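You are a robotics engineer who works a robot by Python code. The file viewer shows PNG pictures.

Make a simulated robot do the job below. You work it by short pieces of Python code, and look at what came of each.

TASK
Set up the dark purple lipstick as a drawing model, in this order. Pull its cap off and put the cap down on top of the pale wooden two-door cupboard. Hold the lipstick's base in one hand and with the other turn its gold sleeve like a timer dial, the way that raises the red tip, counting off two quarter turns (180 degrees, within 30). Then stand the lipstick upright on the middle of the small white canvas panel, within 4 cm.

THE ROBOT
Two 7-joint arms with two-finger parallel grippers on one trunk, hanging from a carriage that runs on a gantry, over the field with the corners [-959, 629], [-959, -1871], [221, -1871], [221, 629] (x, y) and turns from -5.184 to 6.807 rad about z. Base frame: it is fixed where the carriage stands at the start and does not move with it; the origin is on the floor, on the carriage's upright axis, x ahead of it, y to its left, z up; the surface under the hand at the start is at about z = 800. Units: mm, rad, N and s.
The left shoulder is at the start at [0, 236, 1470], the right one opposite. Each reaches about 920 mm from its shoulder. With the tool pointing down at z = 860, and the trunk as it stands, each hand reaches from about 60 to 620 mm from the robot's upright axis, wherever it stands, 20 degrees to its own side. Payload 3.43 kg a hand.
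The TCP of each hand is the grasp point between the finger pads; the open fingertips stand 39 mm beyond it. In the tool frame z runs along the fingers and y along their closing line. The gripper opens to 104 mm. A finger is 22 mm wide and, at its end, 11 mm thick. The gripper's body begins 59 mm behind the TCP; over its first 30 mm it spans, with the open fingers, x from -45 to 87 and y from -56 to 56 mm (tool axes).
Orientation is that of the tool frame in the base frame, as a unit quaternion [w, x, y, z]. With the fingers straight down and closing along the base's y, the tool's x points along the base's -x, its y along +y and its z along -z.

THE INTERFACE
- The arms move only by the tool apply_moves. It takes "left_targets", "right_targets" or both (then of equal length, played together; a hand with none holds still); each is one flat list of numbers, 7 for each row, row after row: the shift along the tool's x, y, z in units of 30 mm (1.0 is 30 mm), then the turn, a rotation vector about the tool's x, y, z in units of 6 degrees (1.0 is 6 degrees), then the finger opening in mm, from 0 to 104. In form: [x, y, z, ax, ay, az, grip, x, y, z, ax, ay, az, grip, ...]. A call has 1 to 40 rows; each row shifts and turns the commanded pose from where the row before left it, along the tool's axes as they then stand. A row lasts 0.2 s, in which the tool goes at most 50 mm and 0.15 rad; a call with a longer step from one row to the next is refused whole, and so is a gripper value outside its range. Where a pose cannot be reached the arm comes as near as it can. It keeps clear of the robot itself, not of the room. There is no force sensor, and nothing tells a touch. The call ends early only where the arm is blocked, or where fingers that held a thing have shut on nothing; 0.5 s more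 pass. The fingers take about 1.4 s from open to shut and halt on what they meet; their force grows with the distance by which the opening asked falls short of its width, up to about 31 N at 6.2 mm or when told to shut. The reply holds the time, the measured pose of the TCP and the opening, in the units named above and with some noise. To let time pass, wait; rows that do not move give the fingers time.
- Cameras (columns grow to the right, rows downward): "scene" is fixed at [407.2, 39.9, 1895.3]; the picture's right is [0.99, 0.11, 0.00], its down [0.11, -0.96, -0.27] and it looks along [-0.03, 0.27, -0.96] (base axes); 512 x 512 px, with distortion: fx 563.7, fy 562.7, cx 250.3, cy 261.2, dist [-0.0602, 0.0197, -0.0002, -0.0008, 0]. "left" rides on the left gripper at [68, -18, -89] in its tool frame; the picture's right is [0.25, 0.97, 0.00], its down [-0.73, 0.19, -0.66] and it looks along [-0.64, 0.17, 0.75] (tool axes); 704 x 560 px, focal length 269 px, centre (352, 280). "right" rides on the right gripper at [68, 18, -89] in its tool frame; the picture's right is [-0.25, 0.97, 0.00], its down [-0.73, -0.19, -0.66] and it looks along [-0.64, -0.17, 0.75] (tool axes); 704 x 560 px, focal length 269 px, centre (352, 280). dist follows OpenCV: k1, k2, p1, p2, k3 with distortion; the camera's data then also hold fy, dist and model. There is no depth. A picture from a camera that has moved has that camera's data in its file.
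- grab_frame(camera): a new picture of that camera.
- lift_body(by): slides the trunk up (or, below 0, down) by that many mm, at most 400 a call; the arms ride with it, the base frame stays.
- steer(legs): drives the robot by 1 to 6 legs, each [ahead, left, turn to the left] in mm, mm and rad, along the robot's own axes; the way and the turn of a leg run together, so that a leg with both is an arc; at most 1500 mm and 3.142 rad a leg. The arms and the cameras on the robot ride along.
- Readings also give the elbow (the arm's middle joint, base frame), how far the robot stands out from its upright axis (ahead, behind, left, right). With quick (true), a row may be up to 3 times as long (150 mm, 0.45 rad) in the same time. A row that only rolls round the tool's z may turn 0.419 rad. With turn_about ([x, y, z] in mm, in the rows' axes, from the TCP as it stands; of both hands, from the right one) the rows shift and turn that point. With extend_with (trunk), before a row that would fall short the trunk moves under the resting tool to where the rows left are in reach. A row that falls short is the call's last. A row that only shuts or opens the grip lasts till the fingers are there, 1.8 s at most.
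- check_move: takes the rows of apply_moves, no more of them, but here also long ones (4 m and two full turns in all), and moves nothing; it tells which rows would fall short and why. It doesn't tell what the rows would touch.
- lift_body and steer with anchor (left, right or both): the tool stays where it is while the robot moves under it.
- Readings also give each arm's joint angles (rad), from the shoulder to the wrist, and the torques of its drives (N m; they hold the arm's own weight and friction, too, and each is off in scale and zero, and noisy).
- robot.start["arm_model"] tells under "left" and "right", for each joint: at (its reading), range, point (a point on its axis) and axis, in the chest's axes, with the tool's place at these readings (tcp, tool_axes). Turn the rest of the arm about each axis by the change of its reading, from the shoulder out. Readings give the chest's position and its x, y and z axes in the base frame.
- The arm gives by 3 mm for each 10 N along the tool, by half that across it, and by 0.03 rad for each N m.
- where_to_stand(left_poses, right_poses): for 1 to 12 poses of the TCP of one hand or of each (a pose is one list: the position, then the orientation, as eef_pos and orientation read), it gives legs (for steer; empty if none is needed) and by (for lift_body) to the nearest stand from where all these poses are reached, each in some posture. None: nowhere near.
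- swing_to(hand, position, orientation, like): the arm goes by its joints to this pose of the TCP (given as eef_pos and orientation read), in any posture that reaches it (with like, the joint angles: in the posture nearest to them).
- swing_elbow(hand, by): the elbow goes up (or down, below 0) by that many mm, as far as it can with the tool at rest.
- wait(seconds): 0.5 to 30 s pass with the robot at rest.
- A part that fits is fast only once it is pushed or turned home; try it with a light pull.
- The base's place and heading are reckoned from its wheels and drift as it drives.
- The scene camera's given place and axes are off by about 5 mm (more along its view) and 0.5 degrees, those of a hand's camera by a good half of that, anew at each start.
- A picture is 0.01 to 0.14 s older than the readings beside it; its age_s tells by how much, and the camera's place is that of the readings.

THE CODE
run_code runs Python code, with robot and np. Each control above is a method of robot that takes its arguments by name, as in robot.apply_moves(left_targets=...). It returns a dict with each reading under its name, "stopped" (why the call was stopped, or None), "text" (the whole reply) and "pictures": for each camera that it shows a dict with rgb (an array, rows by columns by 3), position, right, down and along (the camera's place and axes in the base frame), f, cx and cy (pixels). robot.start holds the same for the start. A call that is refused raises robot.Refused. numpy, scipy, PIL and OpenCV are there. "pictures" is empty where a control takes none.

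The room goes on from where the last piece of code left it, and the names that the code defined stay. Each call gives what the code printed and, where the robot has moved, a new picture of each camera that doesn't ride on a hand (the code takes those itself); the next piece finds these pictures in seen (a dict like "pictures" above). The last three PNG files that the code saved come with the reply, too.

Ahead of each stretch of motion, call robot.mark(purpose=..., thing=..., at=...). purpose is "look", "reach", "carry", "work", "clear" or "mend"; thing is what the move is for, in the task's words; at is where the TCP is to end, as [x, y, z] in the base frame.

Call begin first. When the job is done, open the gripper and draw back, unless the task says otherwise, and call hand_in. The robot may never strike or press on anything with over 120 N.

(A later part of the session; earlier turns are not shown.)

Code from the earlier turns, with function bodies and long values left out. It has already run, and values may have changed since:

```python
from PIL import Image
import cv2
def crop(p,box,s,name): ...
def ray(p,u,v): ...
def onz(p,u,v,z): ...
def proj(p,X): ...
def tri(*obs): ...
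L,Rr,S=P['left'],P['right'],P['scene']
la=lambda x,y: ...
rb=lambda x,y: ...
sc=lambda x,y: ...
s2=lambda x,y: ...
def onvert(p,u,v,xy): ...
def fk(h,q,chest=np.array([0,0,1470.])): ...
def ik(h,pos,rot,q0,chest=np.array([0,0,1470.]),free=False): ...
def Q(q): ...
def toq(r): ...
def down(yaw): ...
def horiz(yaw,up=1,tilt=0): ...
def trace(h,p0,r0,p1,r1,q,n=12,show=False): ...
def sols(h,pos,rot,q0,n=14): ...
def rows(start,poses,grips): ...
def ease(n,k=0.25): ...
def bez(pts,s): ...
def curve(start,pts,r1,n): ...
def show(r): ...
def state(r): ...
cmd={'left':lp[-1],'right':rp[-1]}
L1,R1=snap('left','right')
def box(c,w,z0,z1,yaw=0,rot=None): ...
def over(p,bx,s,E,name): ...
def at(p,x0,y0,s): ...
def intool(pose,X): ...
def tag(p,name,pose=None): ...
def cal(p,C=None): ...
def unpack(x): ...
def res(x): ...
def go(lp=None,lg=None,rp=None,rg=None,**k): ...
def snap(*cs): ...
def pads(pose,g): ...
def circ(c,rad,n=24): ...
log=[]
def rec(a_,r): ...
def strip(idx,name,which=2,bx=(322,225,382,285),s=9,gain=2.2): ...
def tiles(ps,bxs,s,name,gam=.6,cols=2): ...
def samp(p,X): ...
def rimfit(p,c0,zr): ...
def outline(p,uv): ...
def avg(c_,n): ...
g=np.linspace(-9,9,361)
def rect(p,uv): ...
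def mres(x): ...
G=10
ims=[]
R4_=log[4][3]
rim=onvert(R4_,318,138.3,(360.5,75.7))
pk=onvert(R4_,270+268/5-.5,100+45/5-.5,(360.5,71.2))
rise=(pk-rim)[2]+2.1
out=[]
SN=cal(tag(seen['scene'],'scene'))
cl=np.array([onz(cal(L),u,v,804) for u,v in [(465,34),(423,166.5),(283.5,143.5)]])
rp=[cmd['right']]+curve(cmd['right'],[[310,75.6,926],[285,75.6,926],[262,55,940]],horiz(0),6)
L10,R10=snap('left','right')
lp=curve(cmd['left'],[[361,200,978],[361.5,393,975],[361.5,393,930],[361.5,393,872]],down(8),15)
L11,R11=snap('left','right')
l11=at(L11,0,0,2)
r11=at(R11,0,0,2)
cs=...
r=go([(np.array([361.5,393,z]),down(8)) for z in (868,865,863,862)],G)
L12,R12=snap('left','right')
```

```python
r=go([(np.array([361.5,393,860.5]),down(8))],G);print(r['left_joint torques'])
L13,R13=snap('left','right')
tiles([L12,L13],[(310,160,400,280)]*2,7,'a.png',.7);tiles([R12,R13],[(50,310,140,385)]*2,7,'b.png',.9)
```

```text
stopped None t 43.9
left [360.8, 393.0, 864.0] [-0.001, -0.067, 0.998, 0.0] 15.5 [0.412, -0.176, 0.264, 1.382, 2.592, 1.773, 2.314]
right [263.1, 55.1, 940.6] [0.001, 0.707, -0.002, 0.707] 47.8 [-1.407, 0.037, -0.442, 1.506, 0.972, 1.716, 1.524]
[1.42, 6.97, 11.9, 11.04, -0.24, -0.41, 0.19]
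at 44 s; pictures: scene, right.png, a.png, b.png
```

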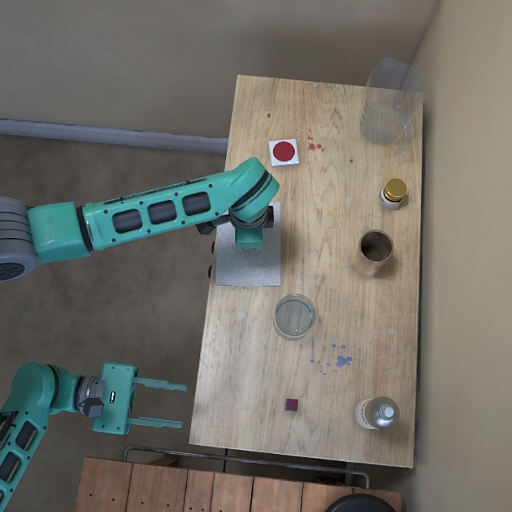

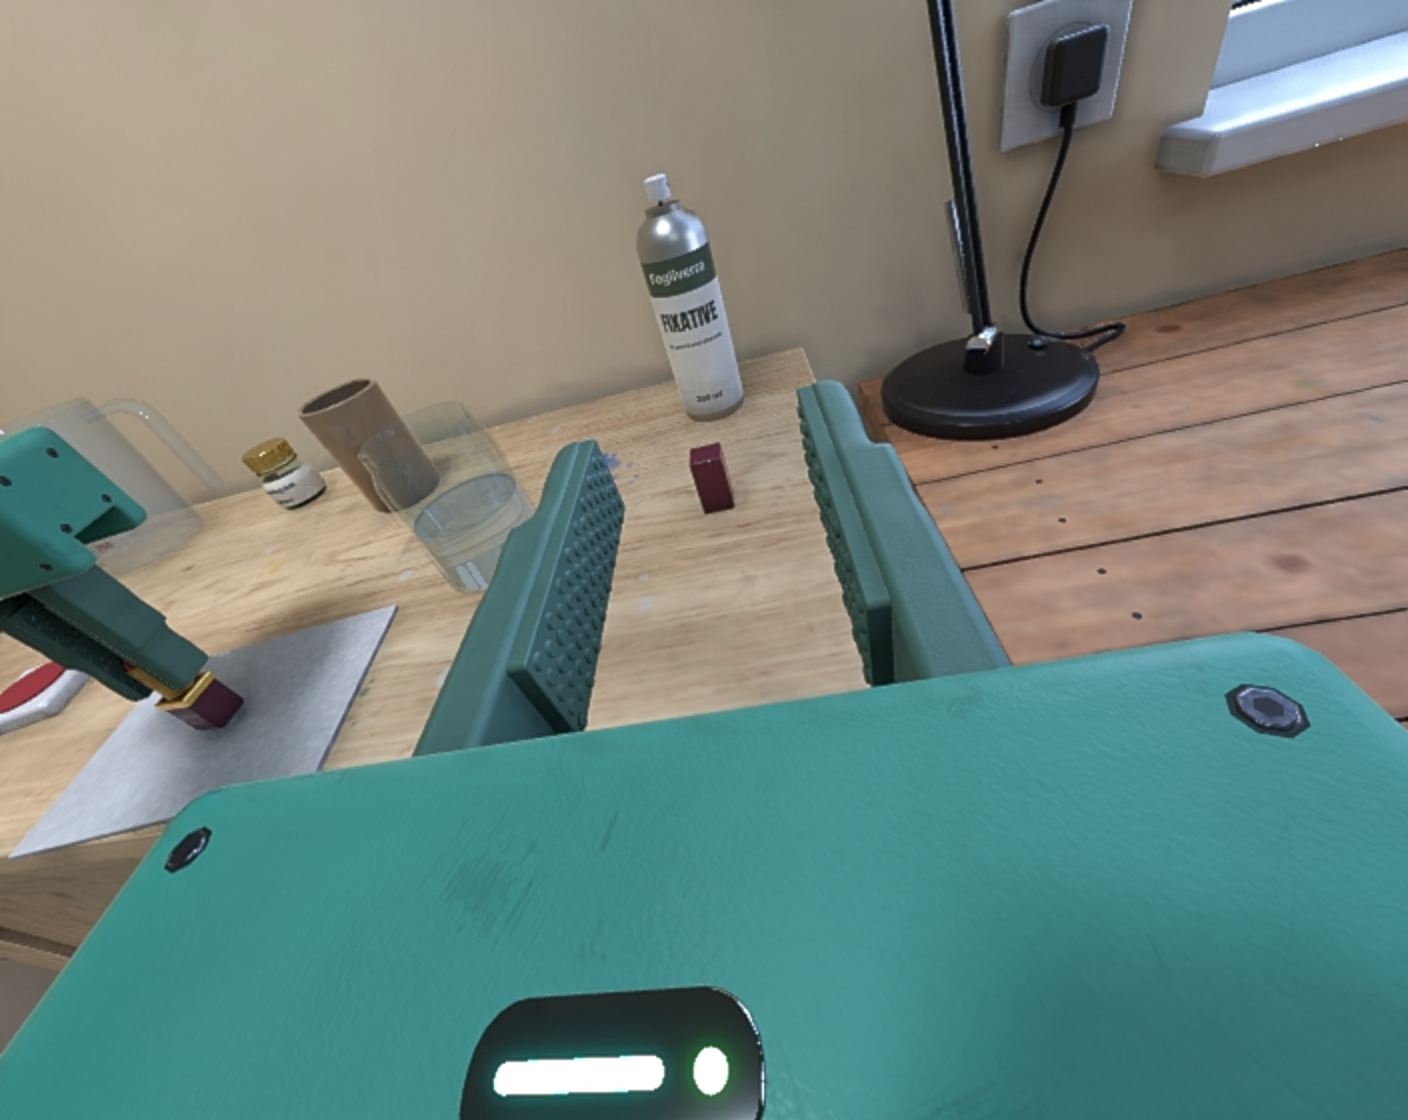

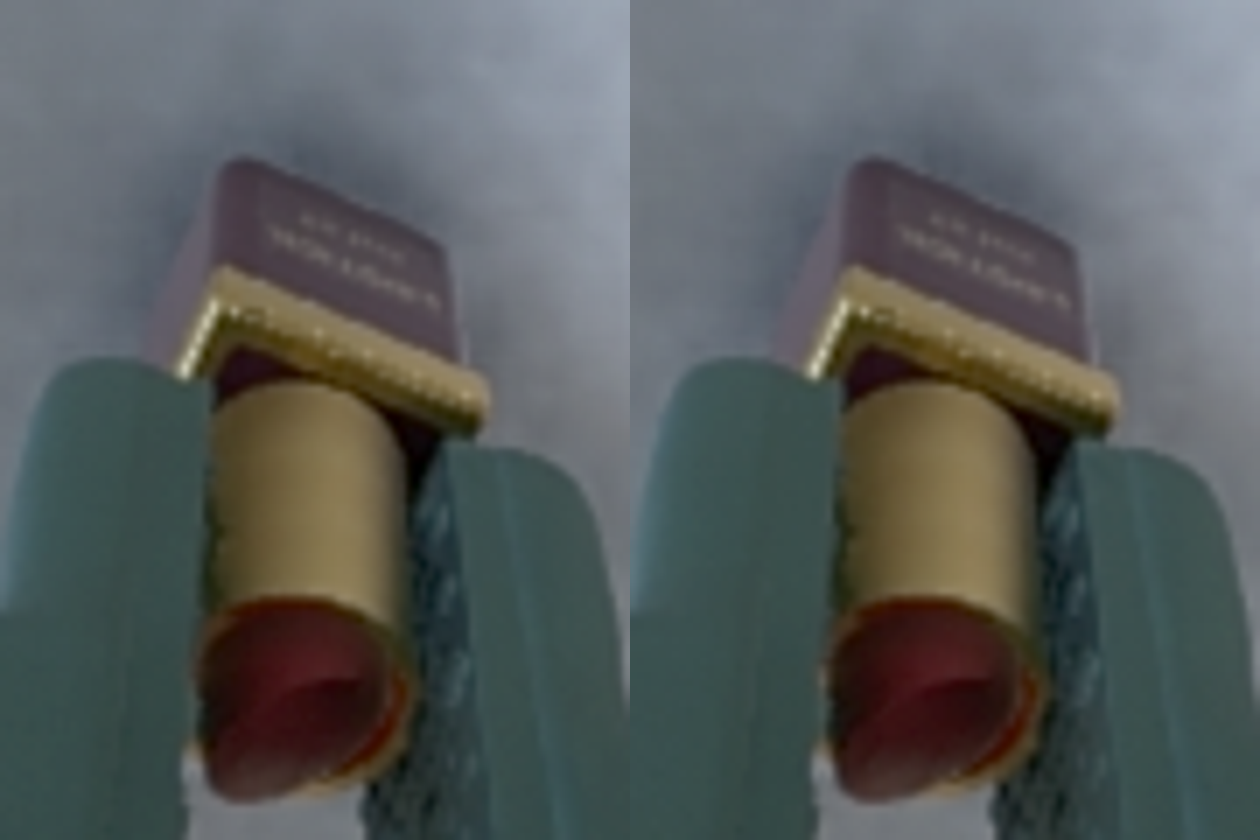

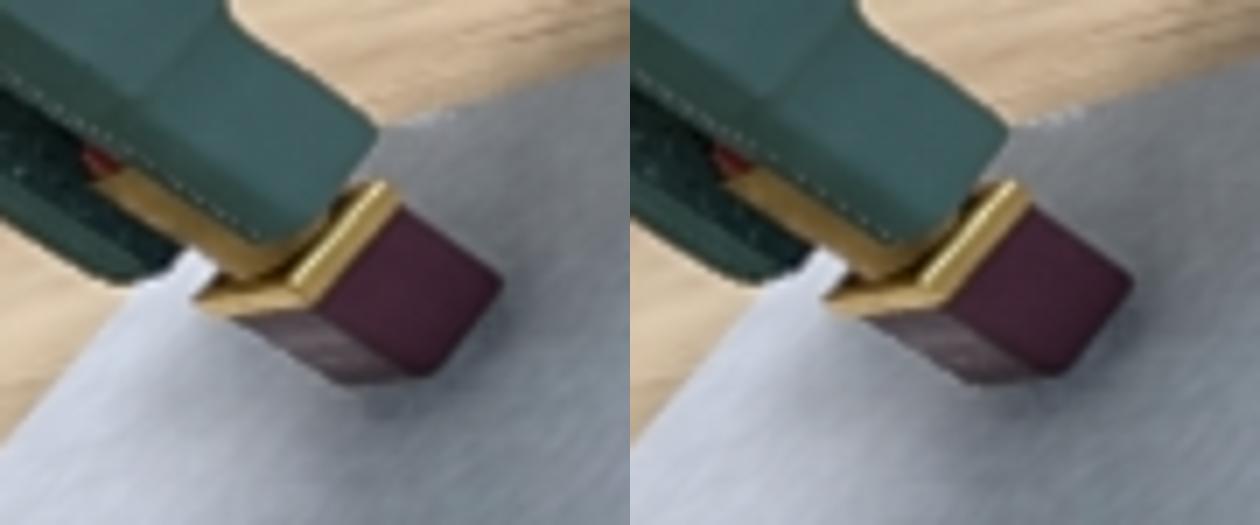

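```python
robot.mark(purpose='clear',thing='dark purple lipstick',at=[350,410,1010])
p=(np.array([361.5,393,863.2]),down(8))
lp=[p,p]+curve(p,[[361.5,393,930],[361.5,393,975],[350,410,1010]],down(8),9)
r=go(lp,[G,44,44,44,44,44,44,70,70,70,70])
L14,R14,S14=snap('left','right','scene')
crop(S14,(190,170,310,300),8,'a.png');crop(R14,(0,270,220,440),5,'b.png')
Image.fromarray(L14['rgb']).resize((1408,1120),Image.BICUBIC).save('c.png')
print(proj(S14,[360,393,804]),proj(L14,[360,393,804])*2)
```

```text
stopped None t 47.1
left [349.4, 409.8, 1009.1] [0.001, -0.067, 0.998, 0.0] 70.2 [0.464, -0.326, 0.522, 1.632, 2.3, 2.302, 1.97]
right [263.2, 55.0, 940.7] [0.001, 0.707, -0.002, 0.708] 47.8 [-1.407, 0.037, -0.442, 1.506, 0.972, 1.716, 1.524]
[[247.79 242.49]] [[662.62 282.98]]
at 47 s; pictures: scene, a.png, b.png, c.png
```

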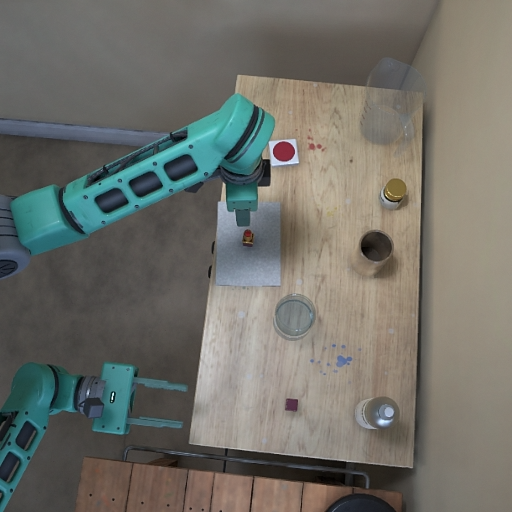

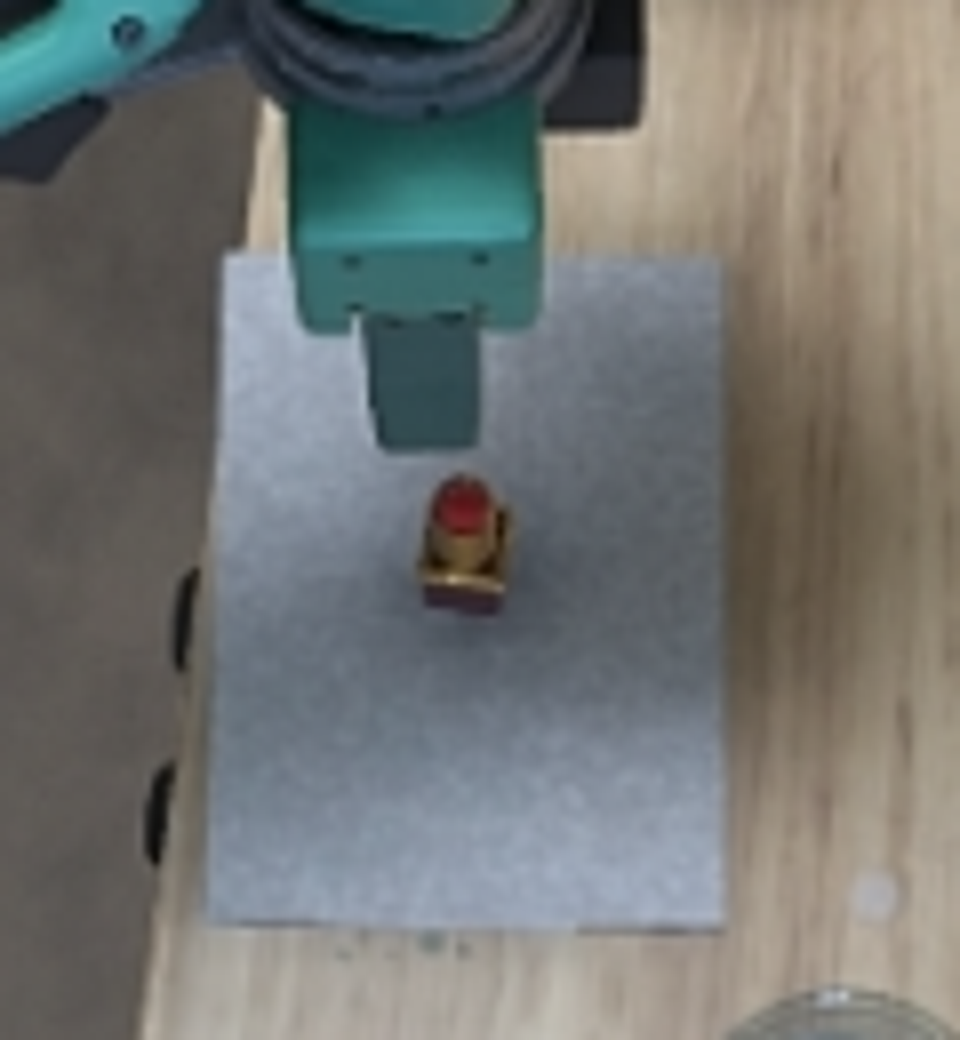

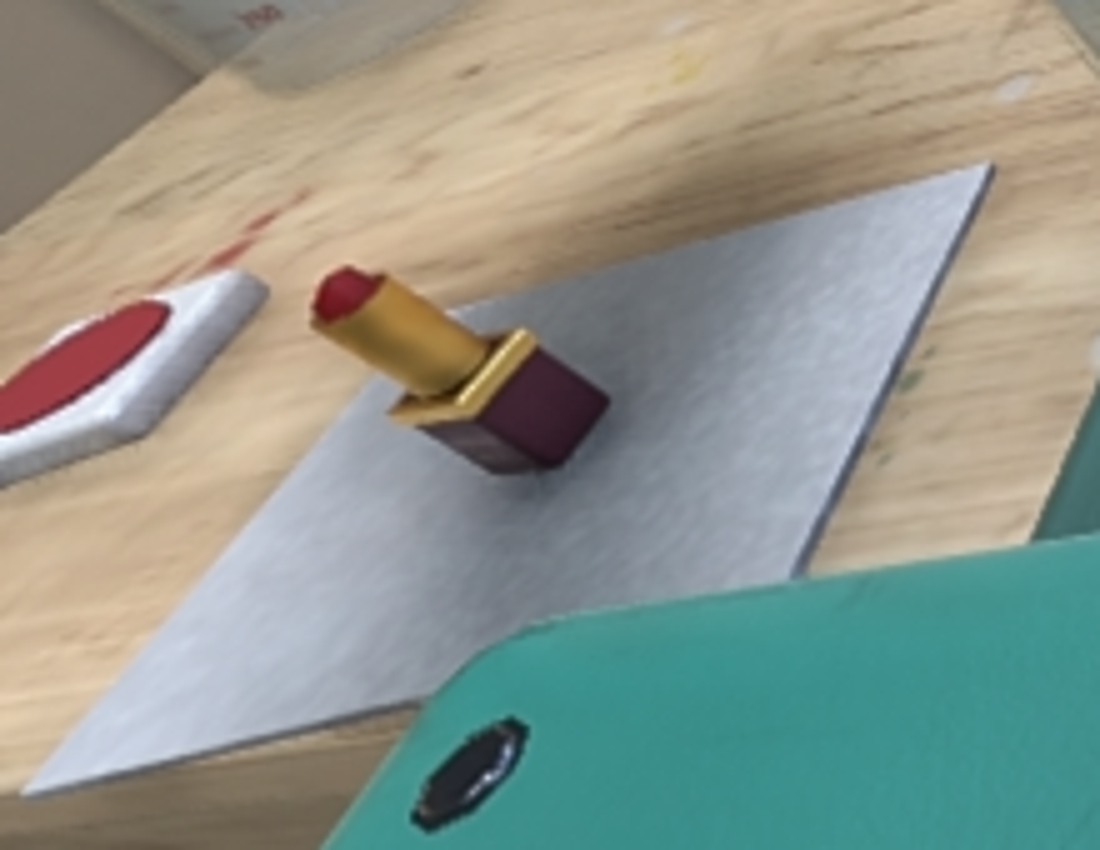

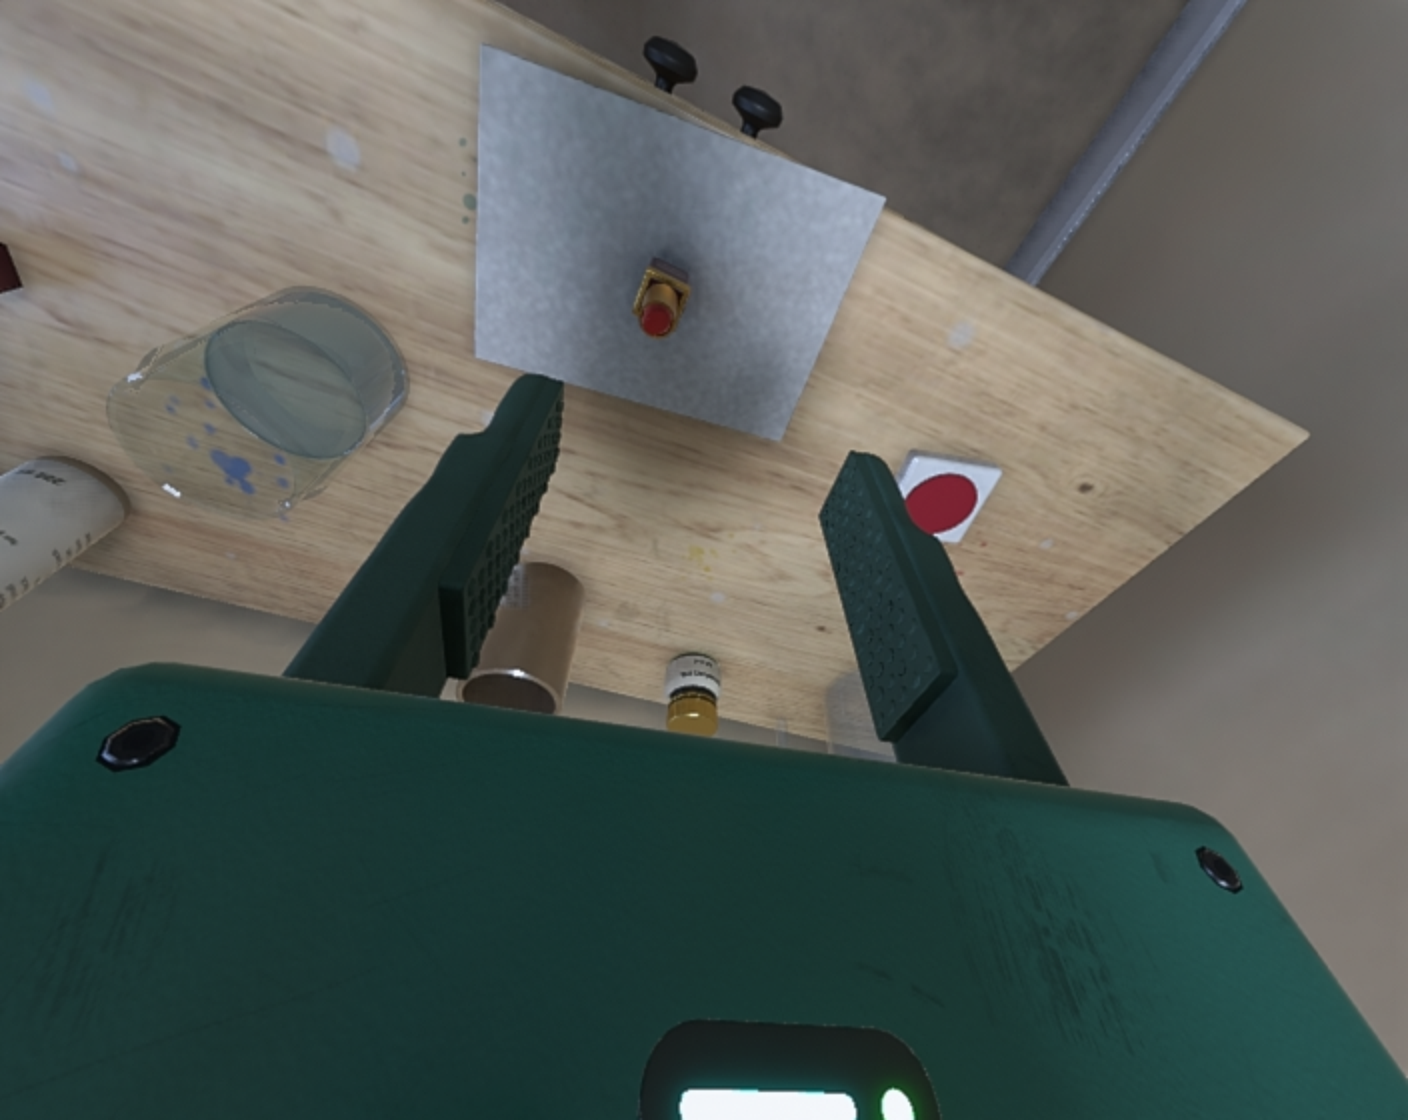

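Request:
hand_in()

```text
Handed in.
```

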